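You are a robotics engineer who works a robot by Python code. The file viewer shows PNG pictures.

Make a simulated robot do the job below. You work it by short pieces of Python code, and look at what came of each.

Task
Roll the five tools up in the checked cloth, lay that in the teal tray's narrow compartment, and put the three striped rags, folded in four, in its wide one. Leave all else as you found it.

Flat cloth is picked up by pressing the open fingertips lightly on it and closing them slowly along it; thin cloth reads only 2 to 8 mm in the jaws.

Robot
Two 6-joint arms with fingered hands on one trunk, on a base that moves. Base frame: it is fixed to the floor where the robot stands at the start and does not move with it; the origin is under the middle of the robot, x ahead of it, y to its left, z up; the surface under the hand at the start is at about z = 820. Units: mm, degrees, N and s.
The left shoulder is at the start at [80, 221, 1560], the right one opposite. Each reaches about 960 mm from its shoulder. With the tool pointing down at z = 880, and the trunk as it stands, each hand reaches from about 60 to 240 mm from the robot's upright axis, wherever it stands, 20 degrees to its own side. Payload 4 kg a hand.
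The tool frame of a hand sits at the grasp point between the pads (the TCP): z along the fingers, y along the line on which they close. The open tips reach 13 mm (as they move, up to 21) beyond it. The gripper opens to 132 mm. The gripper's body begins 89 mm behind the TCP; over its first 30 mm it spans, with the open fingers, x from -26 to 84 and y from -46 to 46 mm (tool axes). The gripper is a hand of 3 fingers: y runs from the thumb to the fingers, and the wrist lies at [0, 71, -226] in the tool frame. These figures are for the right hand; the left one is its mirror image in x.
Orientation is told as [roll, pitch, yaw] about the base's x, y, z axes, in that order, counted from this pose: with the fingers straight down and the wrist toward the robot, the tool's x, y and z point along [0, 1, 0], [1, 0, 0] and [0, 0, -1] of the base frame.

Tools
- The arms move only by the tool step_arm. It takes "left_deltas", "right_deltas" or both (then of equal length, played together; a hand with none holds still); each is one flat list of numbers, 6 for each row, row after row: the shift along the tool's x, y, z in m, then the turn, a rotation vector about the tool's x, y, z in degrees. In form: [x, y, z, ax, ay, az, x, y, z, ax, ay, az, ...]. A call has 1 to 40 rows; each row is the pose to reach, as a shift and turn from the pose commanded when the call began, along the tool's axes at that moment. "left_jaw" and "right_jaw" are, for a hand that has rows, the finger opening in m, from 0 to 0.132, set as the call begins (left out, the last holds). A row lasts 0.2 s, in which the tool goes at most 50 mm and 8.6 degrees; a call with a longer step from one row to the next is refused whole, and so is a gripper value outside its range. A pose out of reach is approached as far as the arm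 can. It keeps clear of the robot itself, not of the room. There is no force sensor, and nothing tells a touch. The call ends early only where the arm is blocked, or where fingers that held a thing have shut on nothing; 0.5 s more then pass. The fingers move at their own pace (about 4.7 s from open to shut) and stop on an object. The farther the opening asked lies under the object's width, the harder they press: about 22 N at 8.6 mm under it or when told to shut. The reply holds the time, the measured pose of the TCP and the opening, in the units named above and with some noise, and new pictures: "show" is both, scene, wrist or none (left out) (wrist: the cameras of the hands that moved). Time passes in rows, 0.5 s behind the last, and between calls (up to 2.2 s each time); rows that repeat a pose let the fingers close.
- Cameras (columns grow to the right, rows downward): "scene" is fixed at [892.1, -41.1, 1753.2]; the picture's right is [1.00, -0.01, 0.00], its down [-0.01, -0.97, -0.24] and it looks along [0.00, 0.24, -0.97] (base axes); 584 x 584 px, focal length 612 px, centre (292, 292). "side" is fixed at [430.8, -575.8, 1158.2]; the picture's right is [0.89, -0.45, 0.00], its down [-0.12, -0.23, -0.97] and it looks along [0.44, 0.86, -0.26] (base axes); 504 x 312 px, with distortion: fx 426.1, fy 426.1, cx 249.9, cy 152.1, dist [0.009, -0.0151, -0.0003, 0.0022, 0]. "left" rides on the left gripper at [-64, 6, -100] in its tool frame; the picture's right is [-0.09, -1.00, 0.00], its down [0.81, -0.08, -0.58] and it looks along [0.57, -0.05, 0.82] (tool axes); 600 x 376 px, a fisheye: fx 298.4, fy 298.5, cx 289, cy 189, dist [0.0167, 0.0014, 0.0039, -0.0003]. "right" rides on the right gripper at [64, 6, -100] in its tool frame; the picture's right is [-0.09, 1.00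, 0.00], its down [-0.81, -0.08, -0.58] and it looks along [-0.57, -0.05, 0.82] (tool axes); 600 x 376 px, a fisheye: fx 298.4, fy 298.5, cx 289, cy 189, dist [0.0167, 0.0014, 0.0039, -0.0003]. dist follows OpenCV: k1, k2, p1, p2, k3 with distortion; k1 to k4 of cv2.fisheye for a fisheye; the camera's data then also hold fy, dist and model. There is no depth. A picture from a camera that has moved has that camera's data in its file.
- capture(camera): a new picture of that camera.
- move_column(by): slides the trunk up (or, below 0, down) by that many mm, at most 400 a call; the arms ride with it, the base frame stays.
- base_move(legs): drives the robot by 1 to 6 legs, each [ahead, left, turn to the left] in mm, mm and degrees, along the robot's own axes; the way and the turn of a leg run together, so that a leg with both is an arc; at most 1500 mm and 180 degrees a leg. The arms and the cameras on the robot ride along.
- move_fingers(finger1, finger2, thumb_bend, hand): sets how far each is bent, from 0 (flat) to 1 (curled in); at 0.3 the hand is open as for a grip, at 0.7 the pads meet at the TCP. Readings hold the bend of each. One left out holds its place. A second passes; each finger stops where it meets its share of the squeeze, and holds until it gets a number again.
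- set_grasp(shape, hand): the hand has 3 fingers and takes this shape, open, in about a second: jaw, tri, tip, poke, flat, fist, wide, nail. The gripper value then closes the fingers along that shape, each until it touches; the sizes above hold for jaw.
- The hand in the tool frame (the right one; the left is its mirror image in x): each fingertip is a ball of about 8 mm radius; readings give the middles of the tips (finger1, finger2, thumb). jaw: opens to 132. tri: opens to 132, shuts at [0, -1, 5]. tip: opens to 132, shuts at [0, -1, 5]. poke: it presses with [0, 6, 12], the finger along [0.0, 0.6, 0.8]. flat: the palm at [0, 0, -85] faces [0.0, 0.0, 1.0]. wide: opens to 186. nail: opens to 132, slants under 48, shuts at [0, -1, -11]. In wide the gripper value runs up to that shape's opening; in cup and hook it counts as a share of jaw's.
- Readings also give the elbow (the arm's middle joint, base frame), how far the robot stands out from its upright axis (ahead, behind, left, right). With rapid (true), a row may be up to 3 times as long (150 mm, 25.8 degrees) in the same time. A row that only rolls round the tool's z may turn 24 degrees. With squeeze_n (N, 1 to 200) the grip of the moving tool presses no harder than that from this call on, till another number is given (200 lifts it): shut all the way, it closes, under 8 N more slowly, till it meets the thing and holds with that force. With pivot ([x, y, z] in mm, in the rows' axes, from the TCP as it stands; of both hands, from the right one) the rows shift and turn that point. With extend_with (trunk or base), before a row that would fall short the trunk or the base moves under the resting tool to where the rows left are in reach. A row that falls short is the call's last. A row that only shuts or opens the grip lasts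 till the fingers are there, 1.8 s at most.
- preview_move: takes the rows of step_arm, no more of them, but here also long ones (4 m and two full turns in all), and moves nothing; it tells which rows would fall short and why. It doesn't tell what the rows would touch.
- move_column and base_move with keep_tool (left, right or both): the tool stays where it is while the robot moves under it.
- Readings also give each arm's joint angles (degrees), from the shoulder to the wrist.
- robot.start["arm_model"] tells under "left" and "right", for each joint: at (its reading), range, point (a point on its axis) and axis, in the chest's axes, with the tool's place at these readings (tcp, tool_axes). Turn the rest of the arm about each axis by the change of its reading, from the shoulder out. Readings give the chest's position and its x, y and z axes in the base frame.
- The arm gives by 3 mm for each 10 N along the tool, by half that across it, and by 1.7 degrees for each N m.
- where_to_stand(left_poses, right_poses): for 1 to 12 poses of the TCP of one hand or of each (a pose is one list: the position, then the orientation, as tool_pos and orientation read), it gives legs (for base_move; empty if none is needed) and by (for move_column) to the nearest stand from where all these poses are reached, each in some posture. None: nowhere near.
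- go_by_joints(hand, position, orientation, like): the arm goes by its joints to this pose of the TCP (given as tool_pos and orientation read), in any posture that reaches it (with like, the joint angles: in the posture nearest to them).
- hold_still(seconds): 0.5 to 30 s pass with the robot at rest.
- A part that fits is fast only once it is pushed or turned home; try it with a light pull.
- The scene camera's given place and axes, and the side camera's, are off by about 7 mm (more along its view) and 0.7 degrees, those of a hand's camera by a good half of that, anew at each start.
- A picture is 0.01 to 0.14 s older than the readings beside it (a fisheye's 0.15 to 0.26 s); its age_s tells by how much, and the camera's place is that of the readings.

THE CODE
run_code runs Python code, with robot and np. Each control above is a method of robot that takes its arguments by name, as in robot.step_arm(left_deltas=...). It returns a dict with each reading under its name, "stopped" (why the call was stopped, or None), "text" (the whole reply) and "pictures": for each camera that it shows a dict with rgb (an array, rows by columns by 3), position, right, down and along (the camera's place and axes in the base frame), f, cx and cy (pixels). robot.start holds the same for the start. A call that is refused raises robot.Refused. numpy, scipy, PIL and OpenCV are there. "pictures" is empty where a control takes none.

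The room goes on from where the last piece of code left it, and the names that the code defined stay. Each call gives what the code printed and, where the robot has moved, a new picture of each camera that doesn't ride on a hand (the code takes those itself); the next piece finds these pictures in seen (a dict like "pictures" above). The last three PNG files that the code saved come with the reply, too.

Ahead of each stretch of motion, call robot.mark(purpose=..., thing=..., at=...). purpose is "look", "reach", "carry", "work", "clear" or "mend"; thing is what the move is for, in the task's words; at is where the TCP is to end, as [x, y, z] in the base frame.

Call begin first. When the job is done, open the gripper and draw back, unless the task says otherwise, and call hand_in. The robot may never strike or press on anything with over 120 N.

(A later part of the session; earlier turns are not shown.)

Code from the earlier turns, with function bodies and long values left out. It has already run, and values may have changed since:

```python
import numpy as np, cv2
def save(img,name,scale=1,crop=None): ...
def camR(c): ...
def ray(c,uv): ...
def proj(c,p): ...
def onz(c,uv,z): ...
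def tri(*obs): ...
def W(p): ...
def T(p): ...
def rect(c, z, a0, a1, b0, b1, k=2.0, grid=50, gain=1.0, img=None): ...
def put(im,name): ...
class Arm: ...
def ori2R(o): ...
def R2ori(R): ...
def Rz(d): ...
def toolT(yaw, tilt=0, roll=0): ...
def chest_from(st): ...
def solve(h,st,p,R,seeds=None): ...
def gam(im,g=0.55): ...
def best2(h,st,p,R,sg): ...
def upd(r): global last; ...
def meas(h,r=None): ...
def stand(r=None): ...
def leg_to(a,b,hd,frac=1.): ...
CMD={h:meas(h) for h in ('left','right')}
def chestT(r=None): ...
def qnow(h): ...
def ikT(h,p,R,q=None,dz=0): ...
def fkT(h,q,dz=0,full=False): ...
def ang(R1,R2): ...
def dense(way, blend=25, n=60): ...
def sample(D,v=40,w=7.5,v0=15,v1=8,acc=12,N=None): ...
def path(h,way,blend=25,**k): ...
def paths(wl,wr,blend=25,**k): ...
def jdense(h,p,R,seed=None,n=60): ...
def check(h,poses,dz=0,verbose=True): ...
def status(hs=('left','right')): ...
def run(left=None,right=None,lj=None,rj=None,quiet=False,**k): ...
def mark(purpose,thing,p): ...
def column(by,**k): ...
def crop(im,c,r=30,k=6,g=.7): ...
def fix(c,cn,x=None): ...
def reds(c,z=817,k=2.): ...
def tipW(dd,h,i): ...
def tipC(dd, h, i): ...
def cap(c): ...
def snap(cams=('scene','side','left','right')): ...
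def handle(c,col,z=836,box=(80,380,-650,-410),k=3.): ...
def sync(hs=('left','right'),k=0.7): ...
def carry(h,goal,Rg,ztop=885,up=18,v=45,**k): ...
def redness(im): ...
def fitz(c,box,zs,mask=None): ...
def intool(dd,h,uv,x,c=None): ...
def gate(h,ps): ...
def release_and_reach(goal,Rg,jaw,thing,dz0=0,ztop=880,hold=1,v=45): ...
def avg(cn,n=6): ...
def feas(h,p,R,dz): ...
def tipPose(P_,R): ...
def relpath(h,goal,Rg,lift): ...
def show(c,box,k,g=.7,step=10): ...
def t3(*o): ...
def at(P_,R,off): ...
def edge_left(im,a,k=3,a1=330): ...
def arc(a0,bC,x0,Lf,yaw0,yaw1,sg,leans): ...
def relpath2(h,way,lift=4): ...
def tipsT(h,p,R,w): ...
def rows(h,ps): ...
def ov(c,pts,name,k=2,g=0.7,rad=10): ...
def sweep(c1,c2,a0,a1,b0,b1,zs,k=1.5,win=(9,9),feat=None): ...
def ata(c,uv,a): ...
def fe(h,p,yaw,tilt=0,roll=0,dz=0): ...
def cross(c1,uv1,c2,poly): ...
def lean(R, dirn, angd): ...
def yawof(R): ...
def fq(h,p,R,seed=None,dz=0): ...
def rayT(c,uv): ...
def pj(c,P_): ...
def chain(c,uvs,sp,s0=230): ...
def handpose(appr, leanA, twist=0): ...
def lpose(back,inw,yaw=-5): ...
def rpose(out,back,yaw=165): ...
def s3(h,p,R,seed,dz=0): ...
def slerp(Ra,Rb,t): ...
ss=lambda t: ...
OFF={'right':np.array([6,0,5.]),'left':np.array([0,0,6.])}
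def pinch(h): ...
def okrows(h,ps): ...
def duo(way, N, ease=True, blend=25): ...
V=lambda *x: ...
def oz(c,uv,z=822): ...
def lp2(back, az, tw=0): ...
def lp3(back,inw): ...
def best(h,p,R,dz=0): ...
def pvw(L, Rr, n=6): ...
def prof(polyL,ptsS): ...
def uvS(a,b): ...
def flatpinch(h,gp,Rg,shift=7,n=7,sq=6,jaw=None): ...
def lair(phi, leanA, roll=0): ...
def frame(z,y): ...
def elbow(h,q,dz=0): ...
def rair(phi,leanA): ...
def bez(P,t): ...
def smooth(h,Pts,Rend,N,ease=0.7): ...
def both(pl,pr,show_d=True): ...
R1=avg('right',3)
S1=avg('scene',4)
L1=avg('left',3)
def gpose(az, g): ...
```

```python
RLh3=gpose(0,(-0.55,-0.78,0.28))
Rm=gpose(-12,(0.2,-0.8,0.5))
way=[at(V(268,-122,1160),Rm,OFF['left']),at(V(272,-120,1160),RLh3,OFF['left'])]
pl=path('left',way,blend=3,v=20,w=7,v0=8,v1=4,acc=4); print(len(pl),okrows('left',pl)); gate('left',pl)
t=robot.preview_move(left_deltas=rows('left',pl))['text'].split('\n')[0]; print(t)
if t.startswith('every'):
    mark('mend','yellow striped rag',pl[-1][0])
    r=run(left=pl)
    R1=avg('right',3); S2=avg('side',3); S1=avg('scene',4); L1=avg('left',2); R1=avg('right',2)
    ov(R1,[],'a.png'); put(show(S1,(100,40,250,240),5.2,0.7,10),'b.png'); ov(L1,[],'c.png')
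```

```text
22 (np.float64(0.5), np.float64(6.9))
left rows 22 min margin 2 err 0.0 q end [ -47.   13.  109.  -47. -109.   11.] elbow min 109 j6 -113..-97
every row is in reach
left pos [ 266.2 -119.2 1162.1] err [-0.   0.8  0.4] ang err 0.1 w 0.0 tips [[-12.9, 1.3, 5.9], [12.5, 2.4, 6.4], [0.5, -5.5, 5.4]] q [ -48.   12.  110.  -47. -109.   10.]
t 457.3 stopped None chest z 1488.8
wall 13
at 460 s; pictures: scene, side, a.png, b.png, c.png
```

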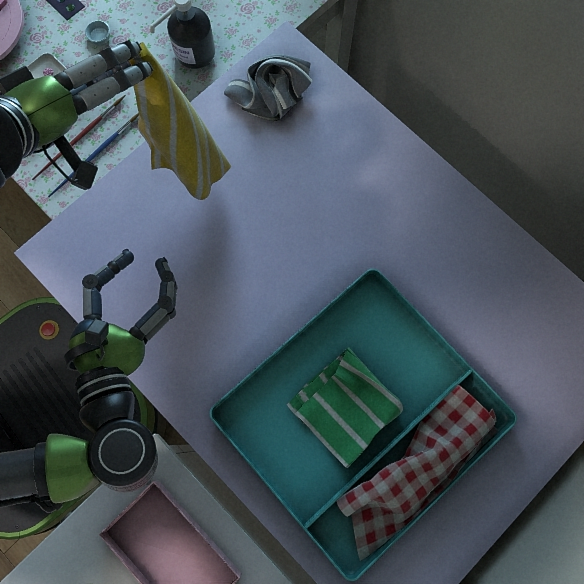

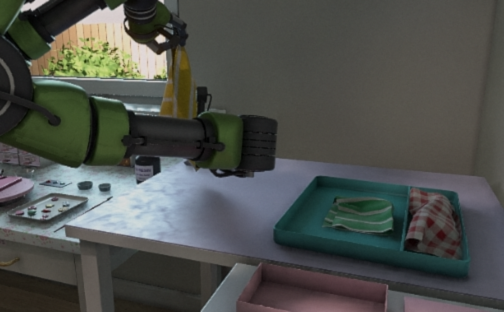

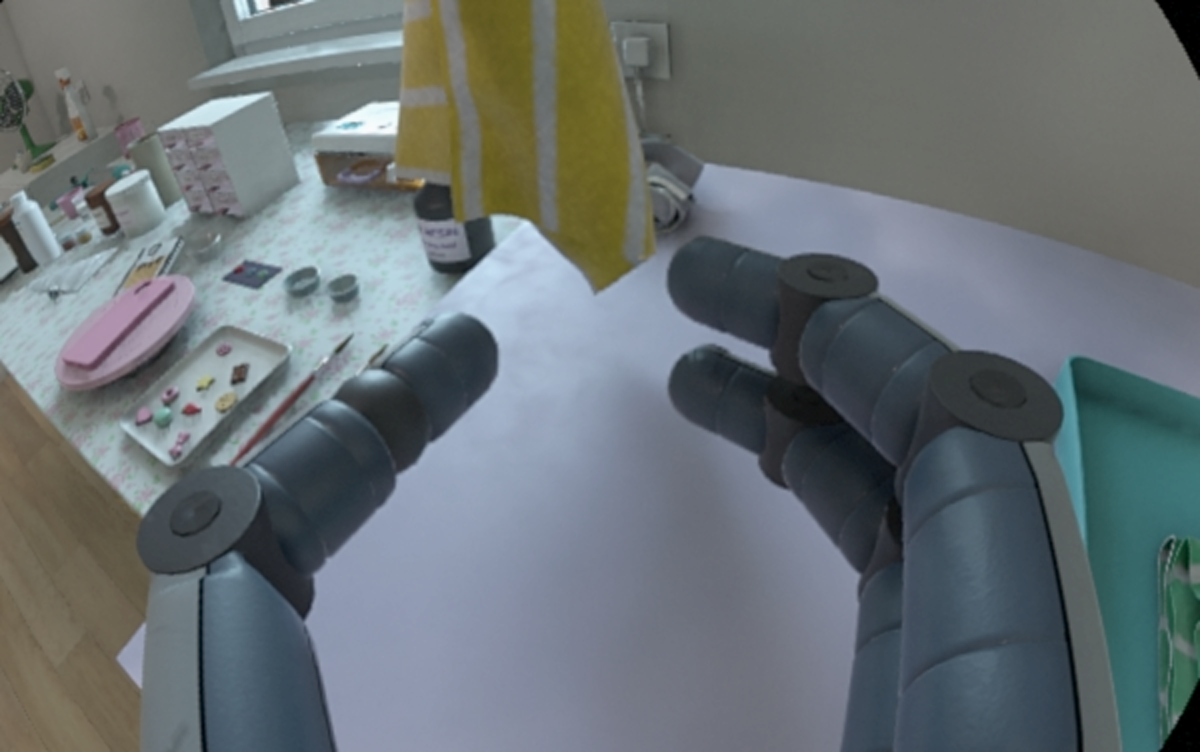

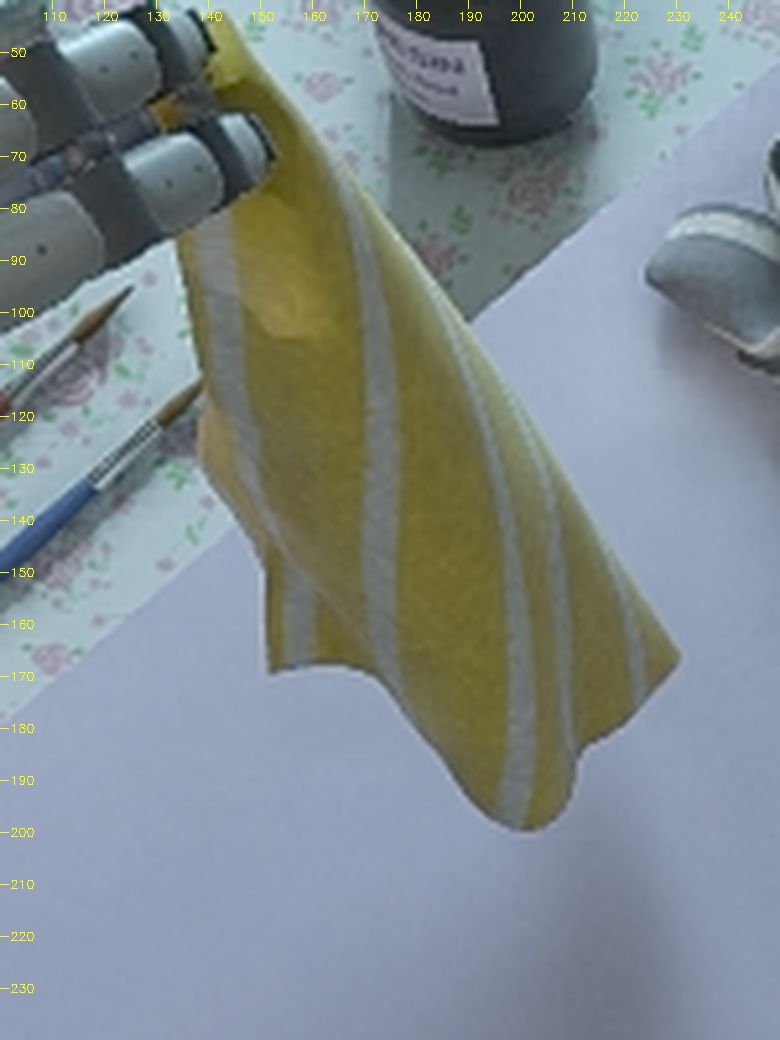

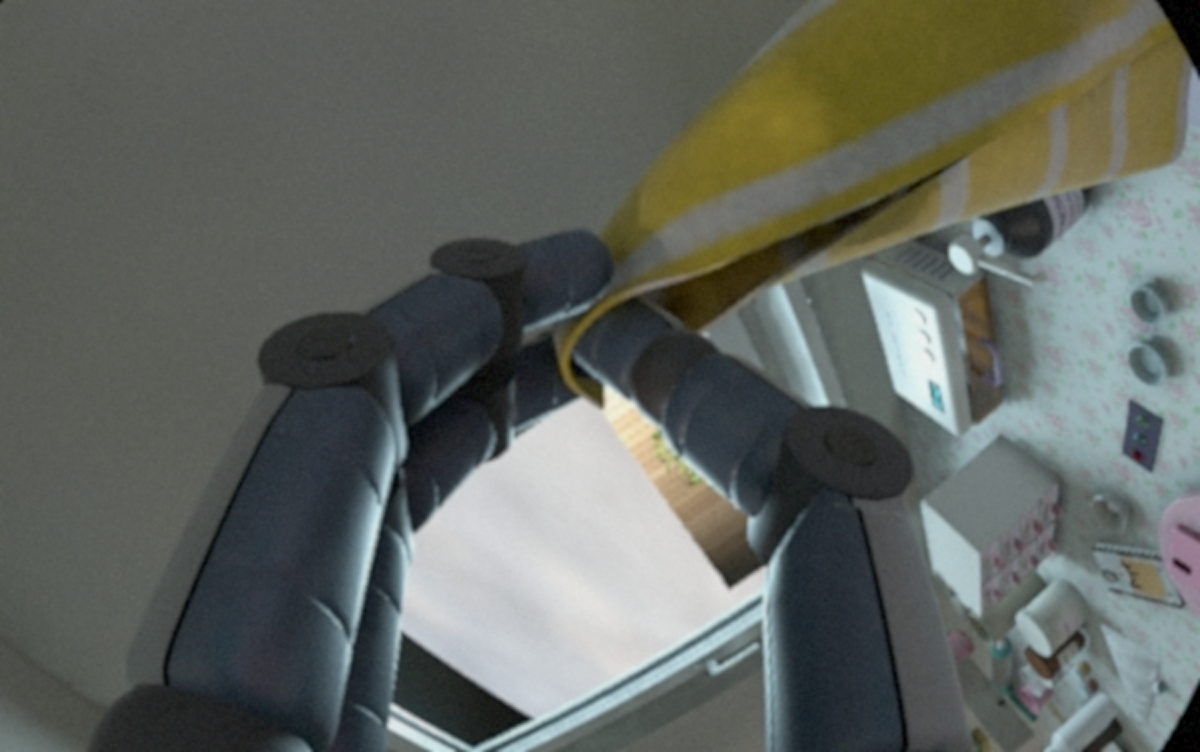

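```python
R1=avg('right',5); RA=R1; S1=avg('scene',5)
put(show(R1,(185,0,340,160),6,0.7,10),'a.png')
Yc=t3((R1,(228,110)),(S1,(152,169.5))); print('Y',Yc)
edgeS=[(152,169.5),(162,167.5),(172,170),(180,181),(190,194),(200,200),(209,195)]
for uv in [(241,109),(250,107),(262,109),(275,122),(298,146)]: print(uv,cross(R1,uv,S1,edgeS))
print('stripe0',t3((R1,(237,109.5)),(S1,(157,168))),'stripe1',t3((R1,(275,118)),(S1,(177,176))))
hemS=[(152,169.5),(151,150),(147,135),(140,115),(136,95)]
for uv in [(227,90),(225,60),(221,30)]: print('hem',uv,cross(R1,uv,S1,hemS))
print('Z',t3((R1,(198,88)),(S1,(139,130))),t3((R1,(226,92)),(S1,(150,148))))
```

```text
Y (array([ 228.3, -114.8,  943.5]), [0.9, 0.9])
(241, 109) (array([ 241.2, -119.2,  938. ]), 0.1)
(250, 107) (array([ 245. , -126.4,  939. ]), 0.1)
(262, 109) (array([ 247.9, -136.7,  937. ]), 0.1)
(275, 122) (array([ 247.3, -148.4,  926.3]), 0.2)
(298, 146) (array([ 249.5, -167.7,  903.8]), 0.0)
stripe0 (array([ 235.7, -117.3,  940.6]), [1.7, 1.7]) stripe1 (array([ 250.1, -143.1,  929. ]), [3.9, 3.9])
hem (227, 90) (array([ 228.2, -119.8,  962.7]), 0.0)
hem (225, 60) (array([ 235.6, -117.7,  985.7]), 0.1)
hem (221, 30) (array([ 241. , -114.9, 1009.3]), 0.0)
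Z (array([254.5, -57.7, 947.4]), [0.7, 0.7]) (array([248.6, -94.4, 949.4]), [4.3, 4.3])
at 460 s; pictures: a.png
```

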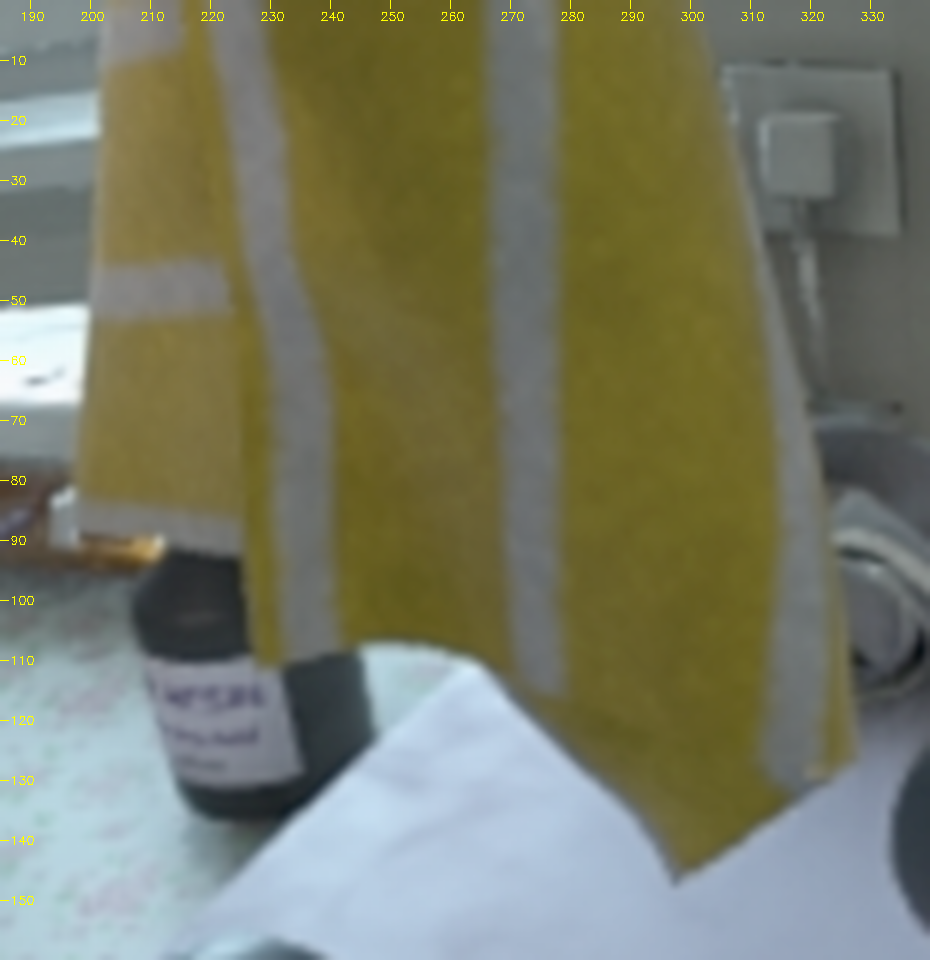

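```python
Pg=V(240,-123.5,955)
for phi in (0,-12,-22):
    print(phi,[(le,s3('right',Pg,rair(phi,le),[0,-10,95,20,-40,-60])) for le in (50,60,70)])
Rg=rair(-12,60); gp=Pg-6*Rg[:,2]; pre=gp-45*Rg[:,2]
way=[(V(160,-175,992),rair(10,66)),(pre,Rg)]
pr=path('right',way,blend=30,v=20,w=5.5,v0=8,v1=5); print(len(pr),okrows('right',pr)); gate('right',pr)
q=qnow('right')
for p_,R_ in pr: q,e=ikT('right',p_,R_,q); print(q.round(0),end=' ')
t=robot.preview_move(right_deltas=rows('right',pr+[(gp,Rg)]))['text'].split('\n')[0]; print(t)
```

```text
0 [(50, '105/43/-48/67'), (60, '102/53/-37/51'), (70, '97/72/-28/25')]
-12 [(50, '105/24/-37/91'), (60, '102/25/-23/83'), (70, '97/38/-10/63')]
-22 [(50, '104/1/-34/117'), (60, '100/-15/-22/127'), (70, '94/-53/-13/159')]
10 (np.float64(16.5), np.float64(5.2))
right rows 10 min margin 19 err 0.0 q end [-32. -19. 111.  11. -24.  99.] elbow min 100 j6 -96..-24
[ 27. -20. 100.  81. -96.  -5.] [ 22. -23. 104.  80. -88.   0.] [ 16. -25. 108.  79. -79.   7.] [  9. -26. 111.  76. -69.  14.] [  1. -27. 113.  72. -58.  22.] [ -8. -26. 114.  66. -47.  32.] [-16. -25. 114.  57. -37.  45.] [-24. -23. 113.  42. -28.  64.] [-30. -21. 112.  21. -25.  87.] [-32. -19. 111.  11. -24.  99.] right hand would fall short: row 3, 4, 5, 6, 7, 8, 9, 10, 11 (row 3: the arm would meet the robot's body; short by 13.0 mm and 5.0 degrees; another posture of the arm reaches the last pose; with extend_with the robot looks for a place from which the rows are in reach)
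at 460 s; pictures: scene, side
```

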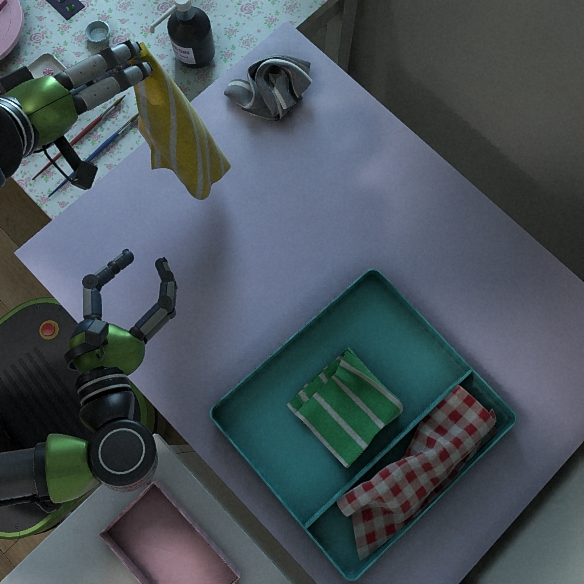

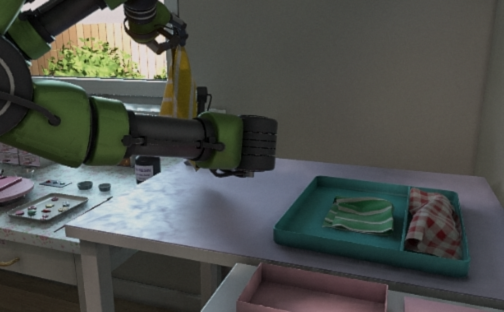

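```python
sh=V(72,-22,0)
pL0,RL0=CMD['left']
N=14
pl=[(pL0+sh*ss((i+1)/N),RL0) for i in range(N)]
Rg=rair(-12,58); gp=Pg+sh-6*Rg[:,2]; pre=gp-48*Rg[:,2]
way=[(V(215,-205,1000),rair(16,64)),(pre,Rg)]
pr=path('right',way,blend=35,v=18,w=5,v0=6,v1=5,acc=5,N=N)
pl,pr=both(pl,pr,False)
print(robot.preview_move(left_deltas=rows('left',pl+[pl[-1]]),right_deltas=rows('right',pr+[(gp,Rg)]))['text'].split('\n')[0])
mark('reach','yellow striped rag',gp)
r=run(left=pl,right=pr,rj=34)
R1=avg('right',2); S1=avg('scene',2); R1=avg('right',3); RB=R1
ov(R1,[Yc[0]+sh,Pg+sh]+tipsT('right',gp,Rg,34),'a.png')
```

```text
14 (np.float64(8.0), np.float64(0.0)) (np.float64(16.4), np.float64(4.6))
left rows 14 min margin 6 err 0.0 q end [ -42.   22.   96.  -44. -103.   10.] elbow min 96 j6 -109..-103
right rows 14 min margin 16 err 0.0 q end [-22. -10. 105.  27. -32.  82.] elbow min 98 j6 -99..-32
every row is in reach
every row is in reach
left pos [ 337.9 -141.  1162.4] err [-0.4  1.   0.7] ang err 0.1 w 0.0 tips [[-12.9, 1.3, 5.9], [12.5, 2.4, 6.4], [0.5, -5.5, 5.4]] q [ -43.   21.   97.  -45. -104.   10.]
right pos [ 266.7 -136.7  985.4] err [-0.5 -0.7  1.8] ang err 0.3 w 33.7 tips [[12.5, 24.8, 5.3], [-12.1, 25.0, 5.3], [0.0, -26.0, 3.1]] q [-22. -11. 106.  27. -32.  82.]
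t 463.2 stopped None chest z 1488.8
wall 9
at 464 s; pictures: scene, side, a.png
```

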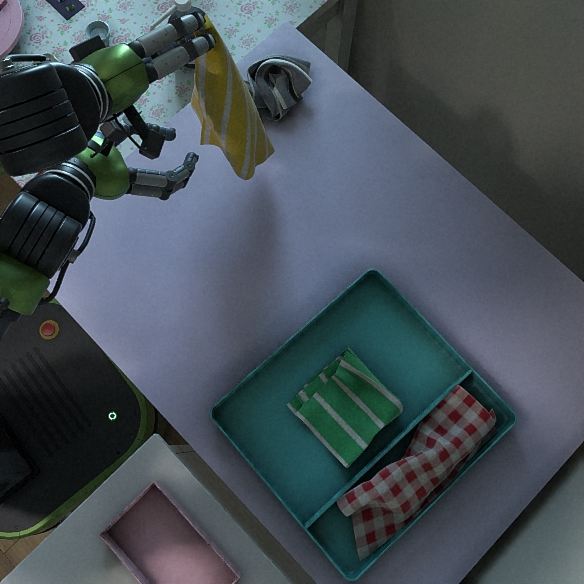

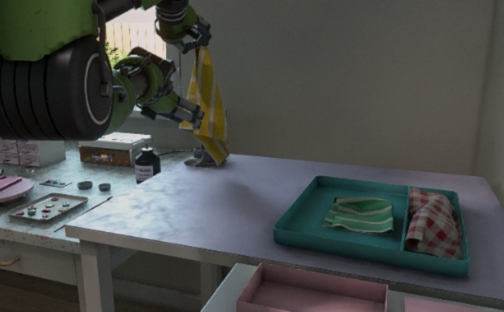

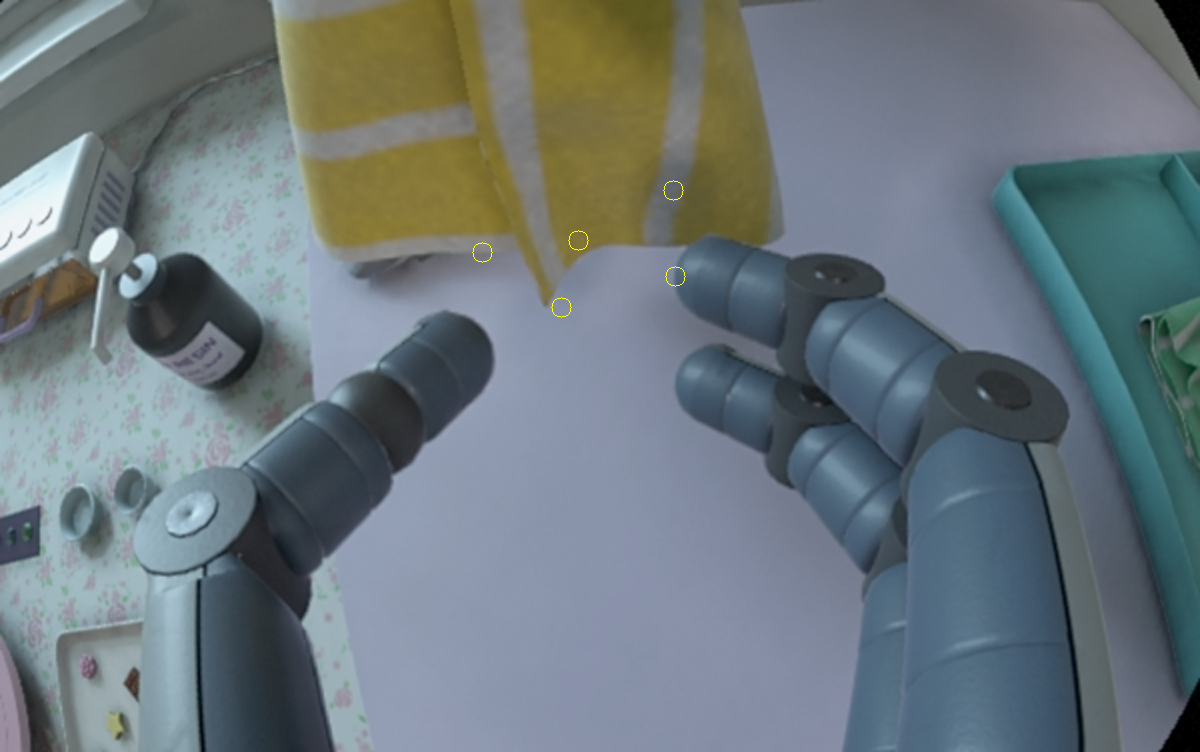

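```python
S1=avg('scene',6); S2=avg('side',8); RB=avg('right',4)
put(show(S1,(180,70,280,185),8,0.7,10),'a.png'); put(show(S2,(170,80,240,175),10,0.6,5),'b.png')
print(pj(S1,Yc[0]+sh),pj(S2,Yc[0]+sh))
import copy
RA2=dict(RA); RA2['position']=np.array(RA['position'])+(W(V(0,0,0)+sh)-W(V(0,0,0)))
hemA=[(228,110),(227,90),(225,60),(221,30),(219,0)]
print('Y',t3((RB,(273.5,153)),(RA2,(228,110))))
for uv in [(262,125),(252,100),(241,70),(232,35)]: print('hem',uv,cross(RB,uv,RA2,hemA))
botA=[(228,110),(241,109),(250,107),(262,109),(275,122),(298,146)]
for uv in [(283,137),(295,125),(315,122),(330,122)]: print('bot',uv,cross(RB,uv,RA2,botA))
zA=[(198,88),(226,92),(250,95)]
for uv in [(170,130),(210,126),(250,124)]: print('Z',uv,cross(RB,uv,RA2,zA))
```

```text
[201.1 147.3] [194.5 135.5]
Y (array([ 304.5, -133.5,  940.3]), [0.5, 0.5])
hem (262, 125) (array([ 312. , -131.3,  957.1]), 0.0)
hem (252, 100) (array([ 317. , -129.8,  972.4]), 0.1)
hem (241, 70) (array([ 320.8, -128.7,  989.8]), 0.1)
hem (232, 35) (array([ 322.2, -129.1, 1008.6]), 0.1)
bot (283, 137) (array([ 314.1, -141. ,  937.6]), 0.1)
bot (295, 125) (array([ 320.9, -149.9,  936.5]), 0.0)
bot (315, 122) (array([ 317.3, -161. ,  939. ]), 0.4)
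bot (330, 122) (array([ 309.9, -167.2,  944.7]), 1.4)
Z (170, 130) (array([343.7, -73.3, 937.3]), 0.1)
Z (210, 126) (array([ 332.5, -101.3,  942.8]), 0.0)
Z (250, 124) (array([ 320.4, -125. ,  949.4]), 0.1)
at 464 s; pictures: a.png, b.png
```

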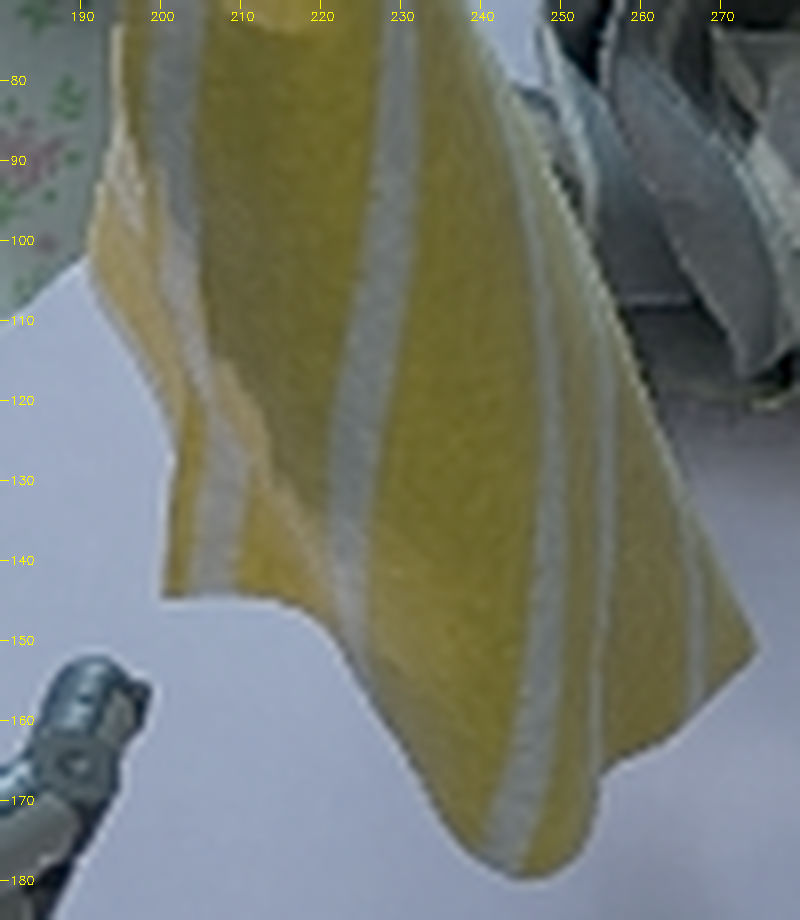

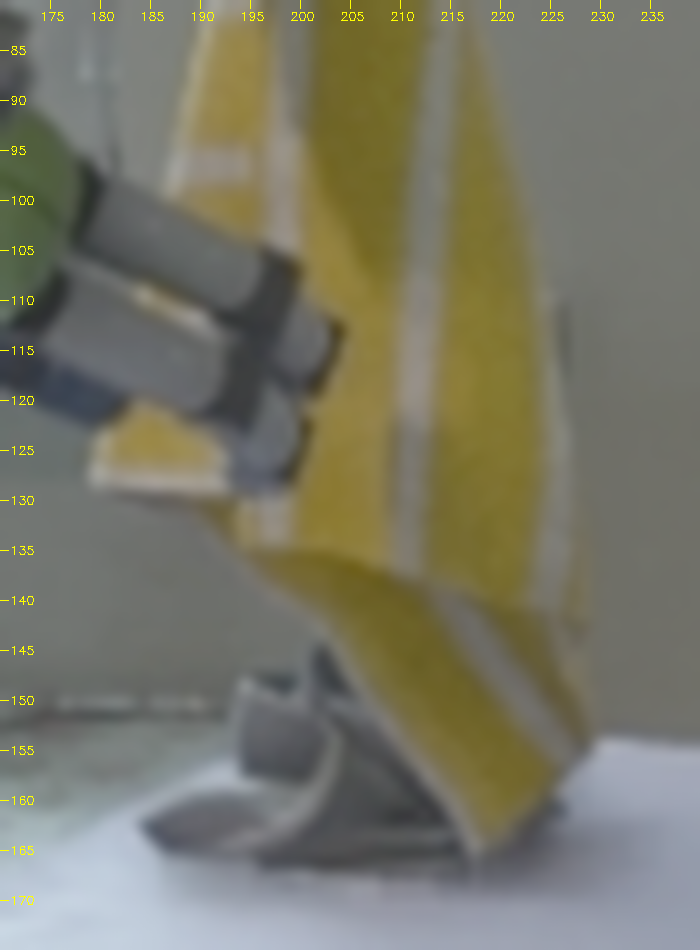

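```python
Pg=V(319,-139.5,950.5)
Rg=rair(-19,60); gp=Pg-6*Rg[:,2]
pr=path('right',[(gp-26*Rg[:,2],Rg),(gp,Rg)],blend=12,v=13,w=4,v0=7,v1=4,acc=5); gate('right',pr)
t=robot.preview_move(right_deltas=rows('right',pr))['text'].split('\n')[0]; print(t)
if t.startswith('every'):
    r=run(right=pr)
    R1=avg('right',2); ov(R1,[],'a.png')
```

```text
right rows 6 min margin 44 err 0.0 q end [-24.  -3.  91.  15. -22.  94.] elbow min 91 j6 -30..-22
every row is in reach
right pos [ 313.2 -138.7  954.1] err [-0.9 -0.9  0.6] ang err 0.3 w 33.7 tips [[12.5, 24.8, 5.3], [-12.1, 25.0, 5.3], [0.0, -26.0, 3.1]] q [-24.  -4.  92.  15. -22.  94.]
t 465.2 stopped None chest z 1488.8
wall 4
at 466 s; pictures: scene, side, a.png
```

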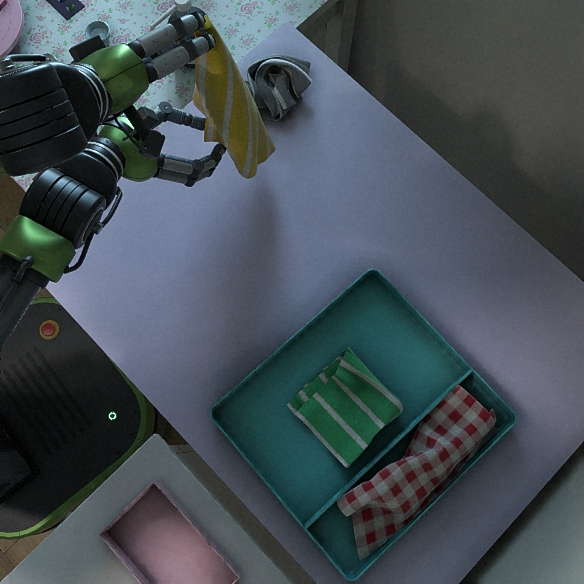

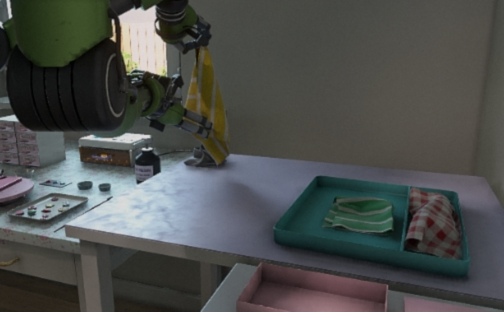

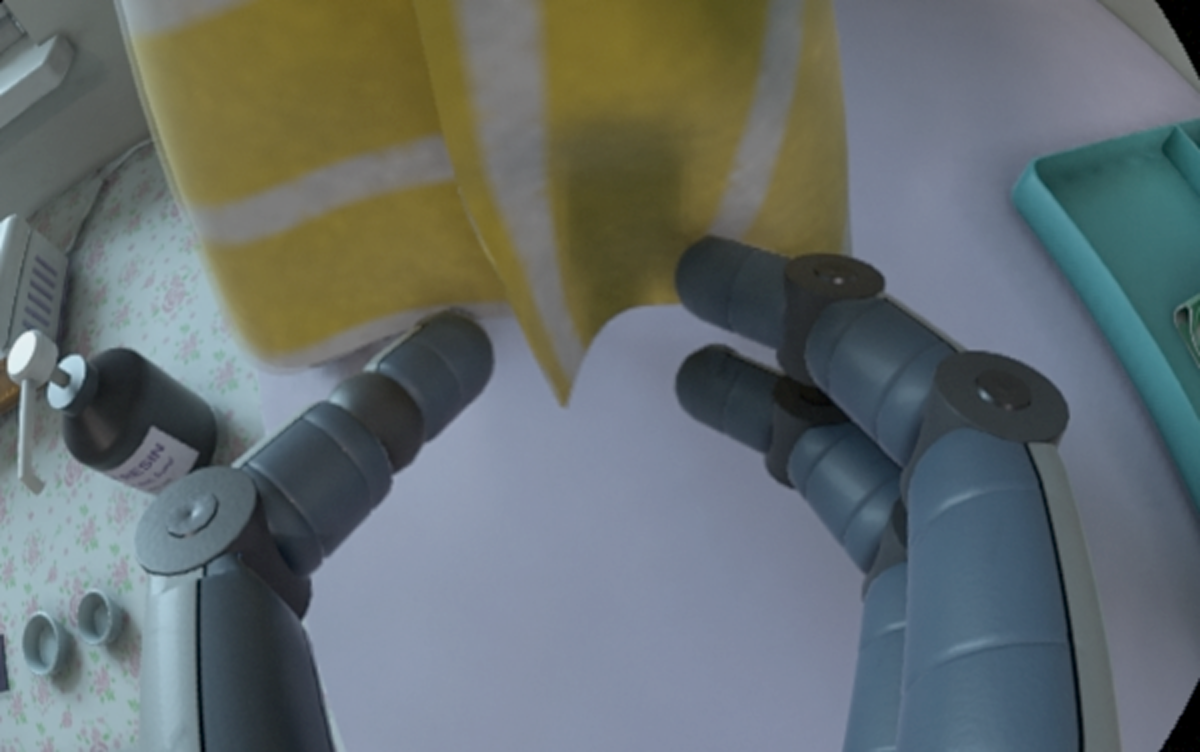

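```python
S1=avg('scene',6); R1=avg('right',3)
put(show(S1,(170,95,250,175),12,0.7,5),'a.png')
p_,R_=CMD['right']
for uv in [(204,141),(205,142)]:
    Yn,e=t3((R1,(282,204)),(S1,uv)); print(Yn,e,(R_.T@(Yn-p_)).round(1))
Yn,e=t3((R1,(282,204)),(RB,(273.5,153))); print(Yn,e,(R_.T@(Yn-p_)).round(1))
```

```text
[ 309.6 -132.3  942.8] [0.4, 0.4] [-12.3  -3.8   0.1]
[ 310.8 -132.6  939.2] [0.1, 0.1] [-14.8  -3.9   3. ]
[ 324.4 -134.   905.8] [0.3, 0.3] [-37.   -6.9  31.2]
at 466 s; pictures: a.png
```

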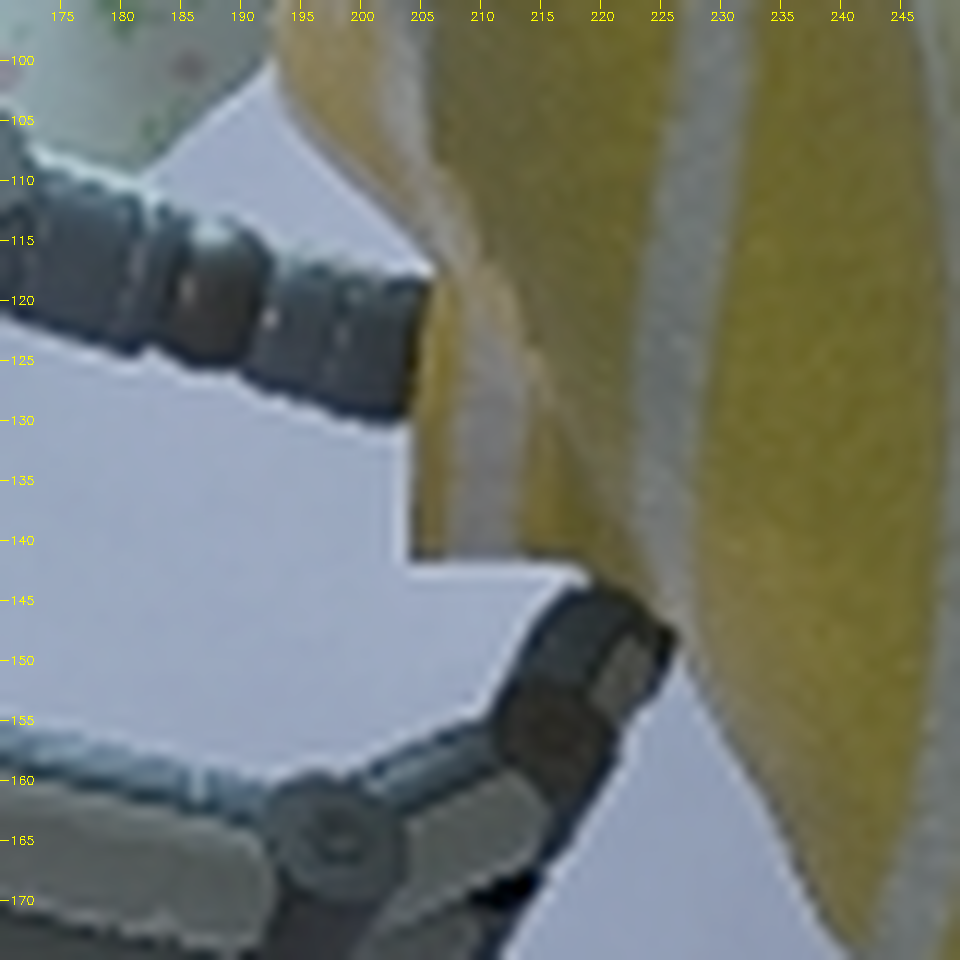

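```python
Rg=rair(-34,62); Pg=V(323,-138,951.5); gp=Pg-6*Rg[:,2]
pr=path('right',[(gp,Rg)],v=6,w=5,v0=5,v1=3); gate('right',pr)
t=robot.preview_move(right_deltas=rows('right',pr))['text'].split('\n')[0]; print(t)
if t.startswith('every'):
    r=run(right=pr,rj=24)
    R1=avg('right',2); S1=avg('scene',4); ov(R1,[],'a.png'); put(show(S1,(170,95,250,175),12,0.7,5),'b.png')
```

```text
right rows 4 min margin 18 err 0.0 q end [-32.   2.  85. -42. -25. 154.] elbow min 85 j6 -25..-21
every row is in reach
right pos [ 317.7 -135.9  955.4] err [-0.9 -0.8  1.1] ang err 0.3 w 18.5 tips [[12.7, 14.5, 3.9], [-11.8, 15.1, 4.1], [-0.3, -15.0, 3.3]] q [-32.   1.  86. -42. -25. 154.]
t 467.3 stopped None chest z 1488.8
wall 4
at 469 s; pictures: scene, side, a.png, b.png
```

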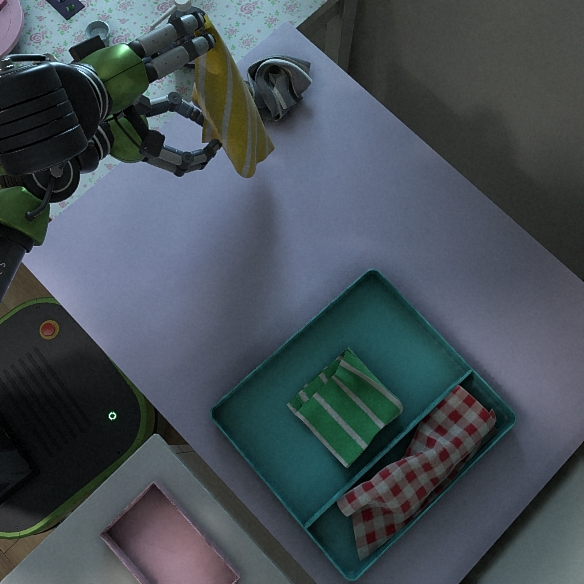

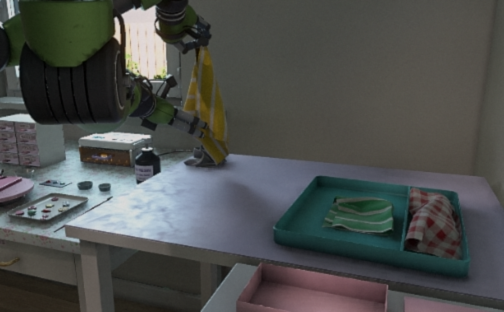

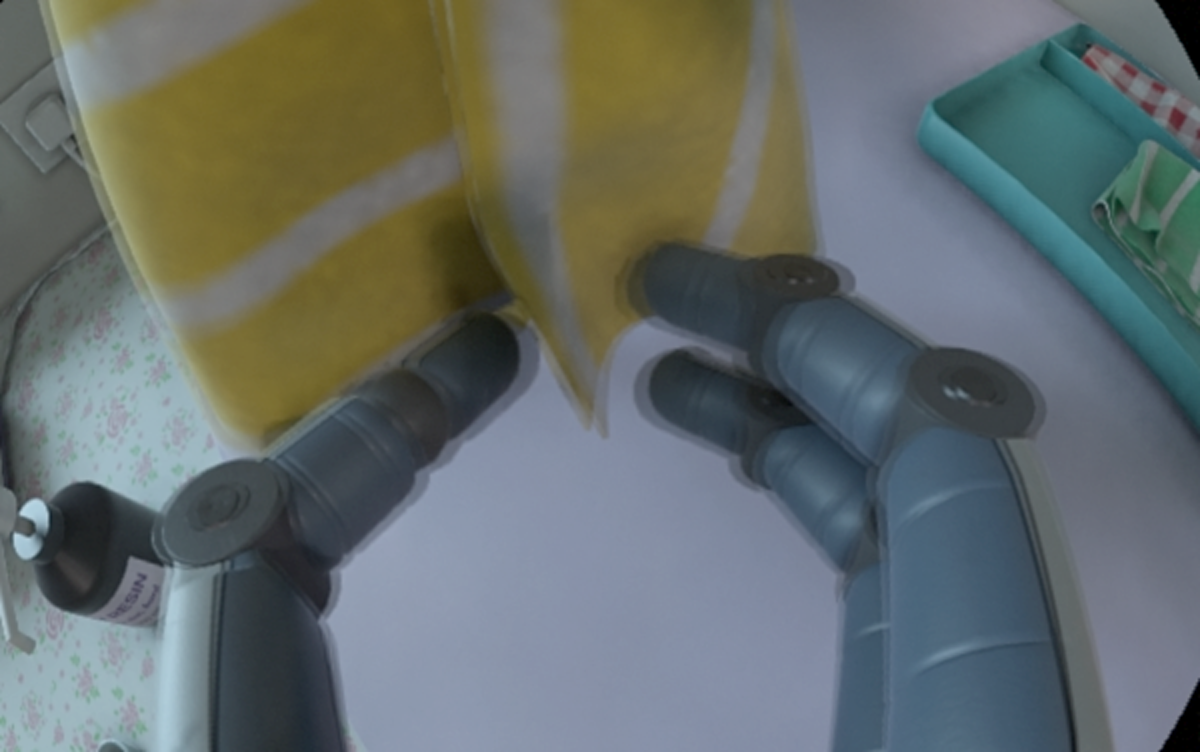

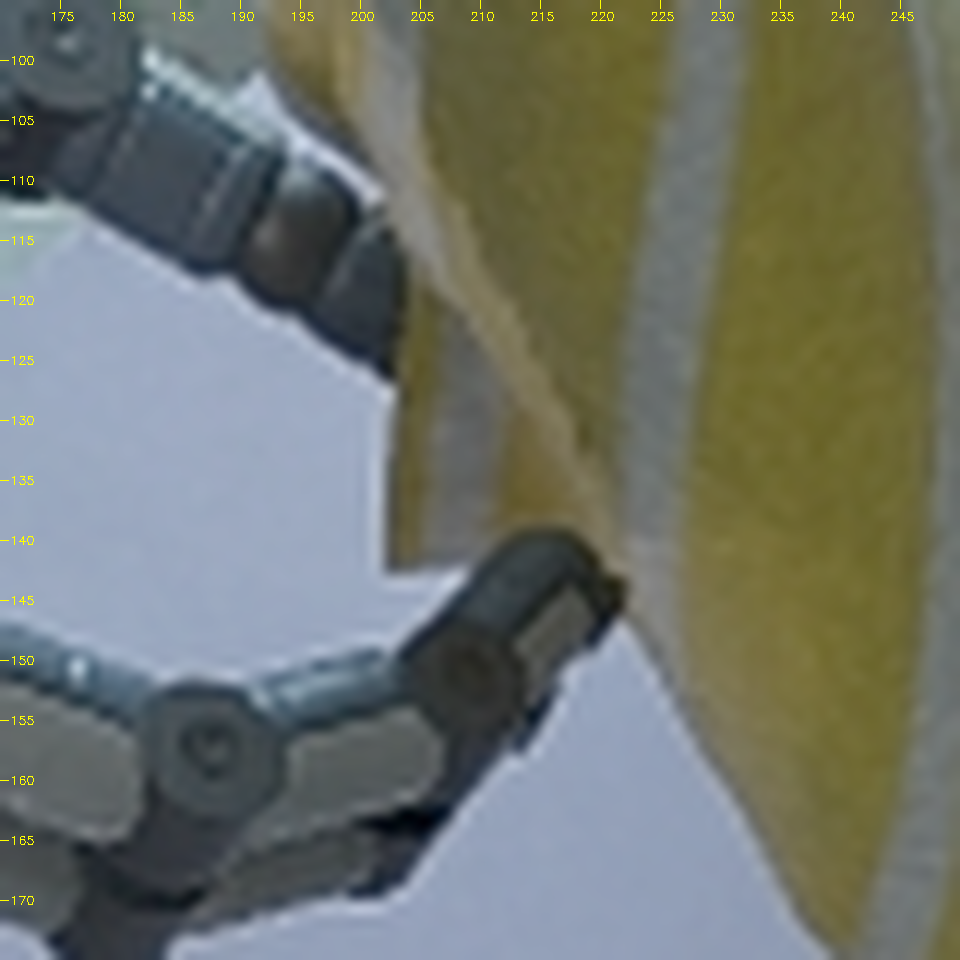

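```python
p_,R_=CMD['right']
Yn,e=t3((R1,(298,216)),(S1,(202,142.7))); print(Yn,e,(R_.T@(Yn-p_)).round(1))
pr=[(p_+R_@V(1.5*min(i,2),0,1.8*min(i,2)),R_) for i in range(1,5)]
r=run(right=pr,rj=0,squeeze_n=9)
R1=cap('right'); ov(R1,[],'a.png')
```

```text
[ 307.6 -131.1  941.4] [1.0, 1.0] [-16.8   2.9  -3.9]
right pos [ 321.5 -137.8  956.4] err [-0.9 -0.2  1.1] ang err 0.3 w 0.0 tips [[12.3, 7.0, 6.0], [-11.6, 7.7, 7.4], [-0.2, -5.7, 5.9]] q [-32.   2.  86. -41. -25. 153.]
t 470.4 stopped None chest z 1488.8
wall 4
at 471 s; pictures: scene, side, a.png
```

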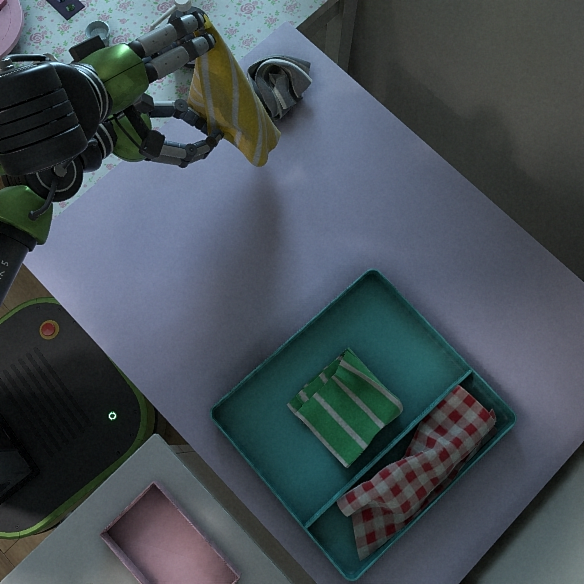

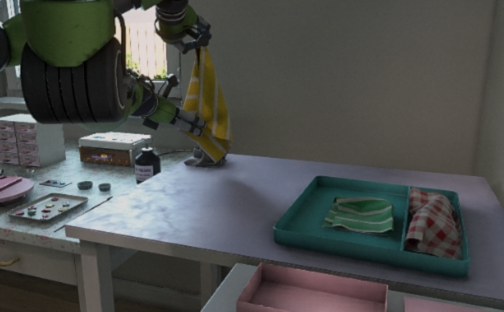

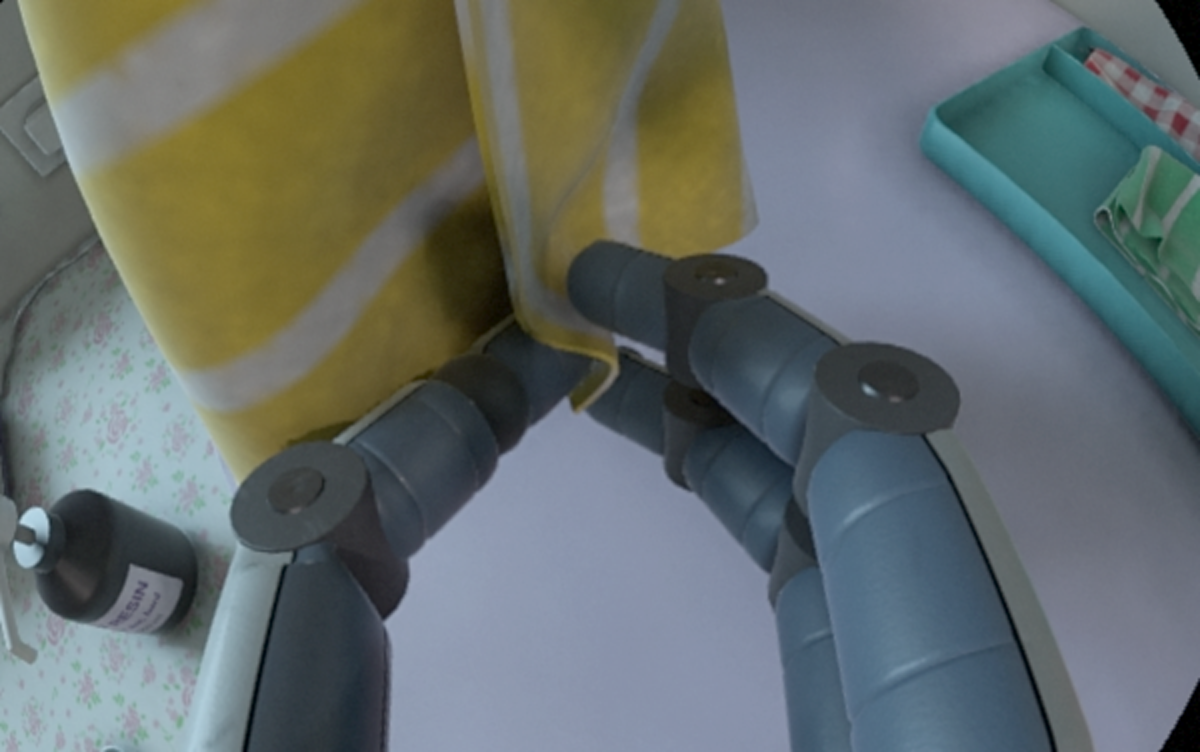

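```python
for z in (1020,1075):
  for yaw in (-20,-40,-60):
    print(z,yaw,[(d,le,s3('right',(-50,-275,z),lean(toolT(yaw),d,le),[10,-30,130,40,-100,50],88)) for d,le in ((180,20),(180,35),(180,50),(220,35),(150,35))])
for p in ((320,-275,940),(200,-275,845)):
  for yaw in (0,-20,-40):
    print(p,yaw,[(d,le,s3('right',p,lean(toolT(yaw),d,le),[10,0,80,20,-90,30],88)) for d,le in ((180,20),(180,30),(180,40))])
```

```text
1020 -20 [(180, 20, '131/9/-115/8!'), (180, 35, '134/11/-98/-3'), (180, 50, '131/17/-79/-25'), (220, 35, '125/19/-115/-25!'), (150, 35, '133/-2/-101/36')]
1020 -40 [(180, 20, '131/20/-115/21!'), (180, 35, '132/22/-101/3'), (180, 50, '129/28/-91/-26'), (220, 35, '123/30/-115/-7!'), (150, 35, '134/8/-91/43')]
1020 -60 [(180, 20, '131/30/-113/33'), (180, 35, '131/33/-102/10'), (180, 50, '126/36/-102/-20'), (220, 35, '121/42/-115/11!'), (150, 35, '134/17/-81/49')]
1075 -20 [(180, 20, '141/11/-115/9!'), (180, 35, '143/11/-107/-1'), (180, 50, '141/17/-87/-22'), (220, 35, '136/22/-115/-21!'), (150, 35, '142/-2/-110/35')]
1075 -40 [(180, 20, '140/23/-115/25!'), (180, 35, '142/23/-109/6'), (180, 50, '139/28/-98/-22'), (220, 35, '135/35/-115/-2!'), (150, 35, '143/8/-100/44')]
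1075 -60 [(180, 20, '140/33/-115/39!'), (180, 35, '140/34/-110/15'), (180, 50, '136/37/-109/-16'), (220, 35, '132/49/-115/19!'), (150, 35, '143/17/-89/51')]
(320, -275, 940) 0 [(180, 20, '53/-1/-101/-2'), (180, 30, '64/0/-95/-2'), (180, 40, '72/0/-86/-2')]
(320, -275, 940) -20 [(180, 20, '53/11/-100/14'), (180, 30, '65/12/-94/12'), (180, 40, '72/13/-85/9')]
(320, -275, 940) -40 [(180, 20, '56/23/-97/29'), (180, 30, '66/24/-90/25'), (180, 40, '72/25/-81/20')]
(200, -275, 845) 0 [(180, 20, '62/-1/-93/-2'), (180, 30, '70/0/-84/-2'), (180, 40, '74/0/-73/-3')]
(200, -275, 845) -20 [(180, 20, '63/11/-92/11'), (180, 30, '70/12/-83/8'), (180, 40, '74/13/-72/5')]
(200, -275, 845) -40 [(180, 20, '64/22/-89/23'), (180, 30, '70/24/-81/18'), (180, 40, '73/27/-71/12')]
at 471 s; pictures: none, as the robot has not moved
```

```python
mark('work','yellow striped rag',V(-50,-272,1030))
column(87)
for h in ('left','right'): CMD[h]=(CMD[h][0]+V(0,0,87),CMD[h][1])
status(); print(pinch('left'),pinch('right'),np.linalg.norm(pinch('left')-pinch('right')))
RLe=lean(toolT(20),140,25); RRe=lean(toolT(-20),178,38)
def smooth2(h,Pts,Rend,N,rfrac=0.7,ease=0.6):
    R0=CMD[h][1]; P=[pinch(h)]+list(Pts); out=[]
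    for i in range(1,N+1):
        t=i/N; s=ease*ss(t)+(1-ease)*t; u=min(1,t/rfrac); u=0.5*ss(u)+0.5*u
        out.append(at(bez(P,s),slerp(R0,Rend,u),OFF[h]))
    return out
N=25
pl=smooth2('left',[V(300,-75,1130),V(170,-62,1095),V(-42,-62,1072)],RLe,N,0.8)
pr=smooth2('right',[V(310,-290,1085),V(170,-272,1090),V(-42,-270,1072)],RRe,N,0.75)
pl,pr=both(pl,pr)
```

```text
left pos [ 337.  -140.3 1248.5] err [-1.2  1.7 -0.2] ang err 0.1 w 0.0 tips [[-12.9, 1.3, 5.9], [12.5, 2.4, 6.4], [0.5, -5.5, 5.4]] q [ -43.   21.   97.  -45. -104.   10.]
right pos [ 321.2 -138.3 1043. ] err [-1.2 -0.7  0.7] ang err 0.3 w 0.0 tips [[11.6, 6.5, 5.8], [-12.3, 4.5, 5.5], [0.6, -4.8, 5.4]] q [-31.   2.  86. -41. -24. 153.]
t 473.6 stopped None chest z 1575.9
[ 344. -142. 1247.] [ 326.8 -140.6 1039.5] 208.25747213866714
25 (np.float64(24.0), np.float64(5.3)) (np.float64(23.9), np.float64(6.5))
left rows 25 min margin 0 err 26.4 q end [ -42.  -25.  134.   34. -100.   68.] elbow min 96 j6 -115..-100
Traceback (most recent call last):
  File "code246", line 16, in <module>
    pl,pr=both(pl,pr)
          ~~~~^^^^^^^
  File "code229", line 14, in both
    print(n,okrows('left',pl),okrows('right',pr)); gate('left',pl); gate('right',pr)
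                                                   ~~~~^^^^^^^^^^^
  File "code29", line 3, in gate
    m,e=check(h,ps); assert e<1 and m>0.3,('path not in reach',m,e)
                            ^^^^^^^^^^^^^
AssertionError: ('path not in reach', np.float64(0.0), np.float64(26.39691556896411))
at 474 s; pictures: scene, side
```

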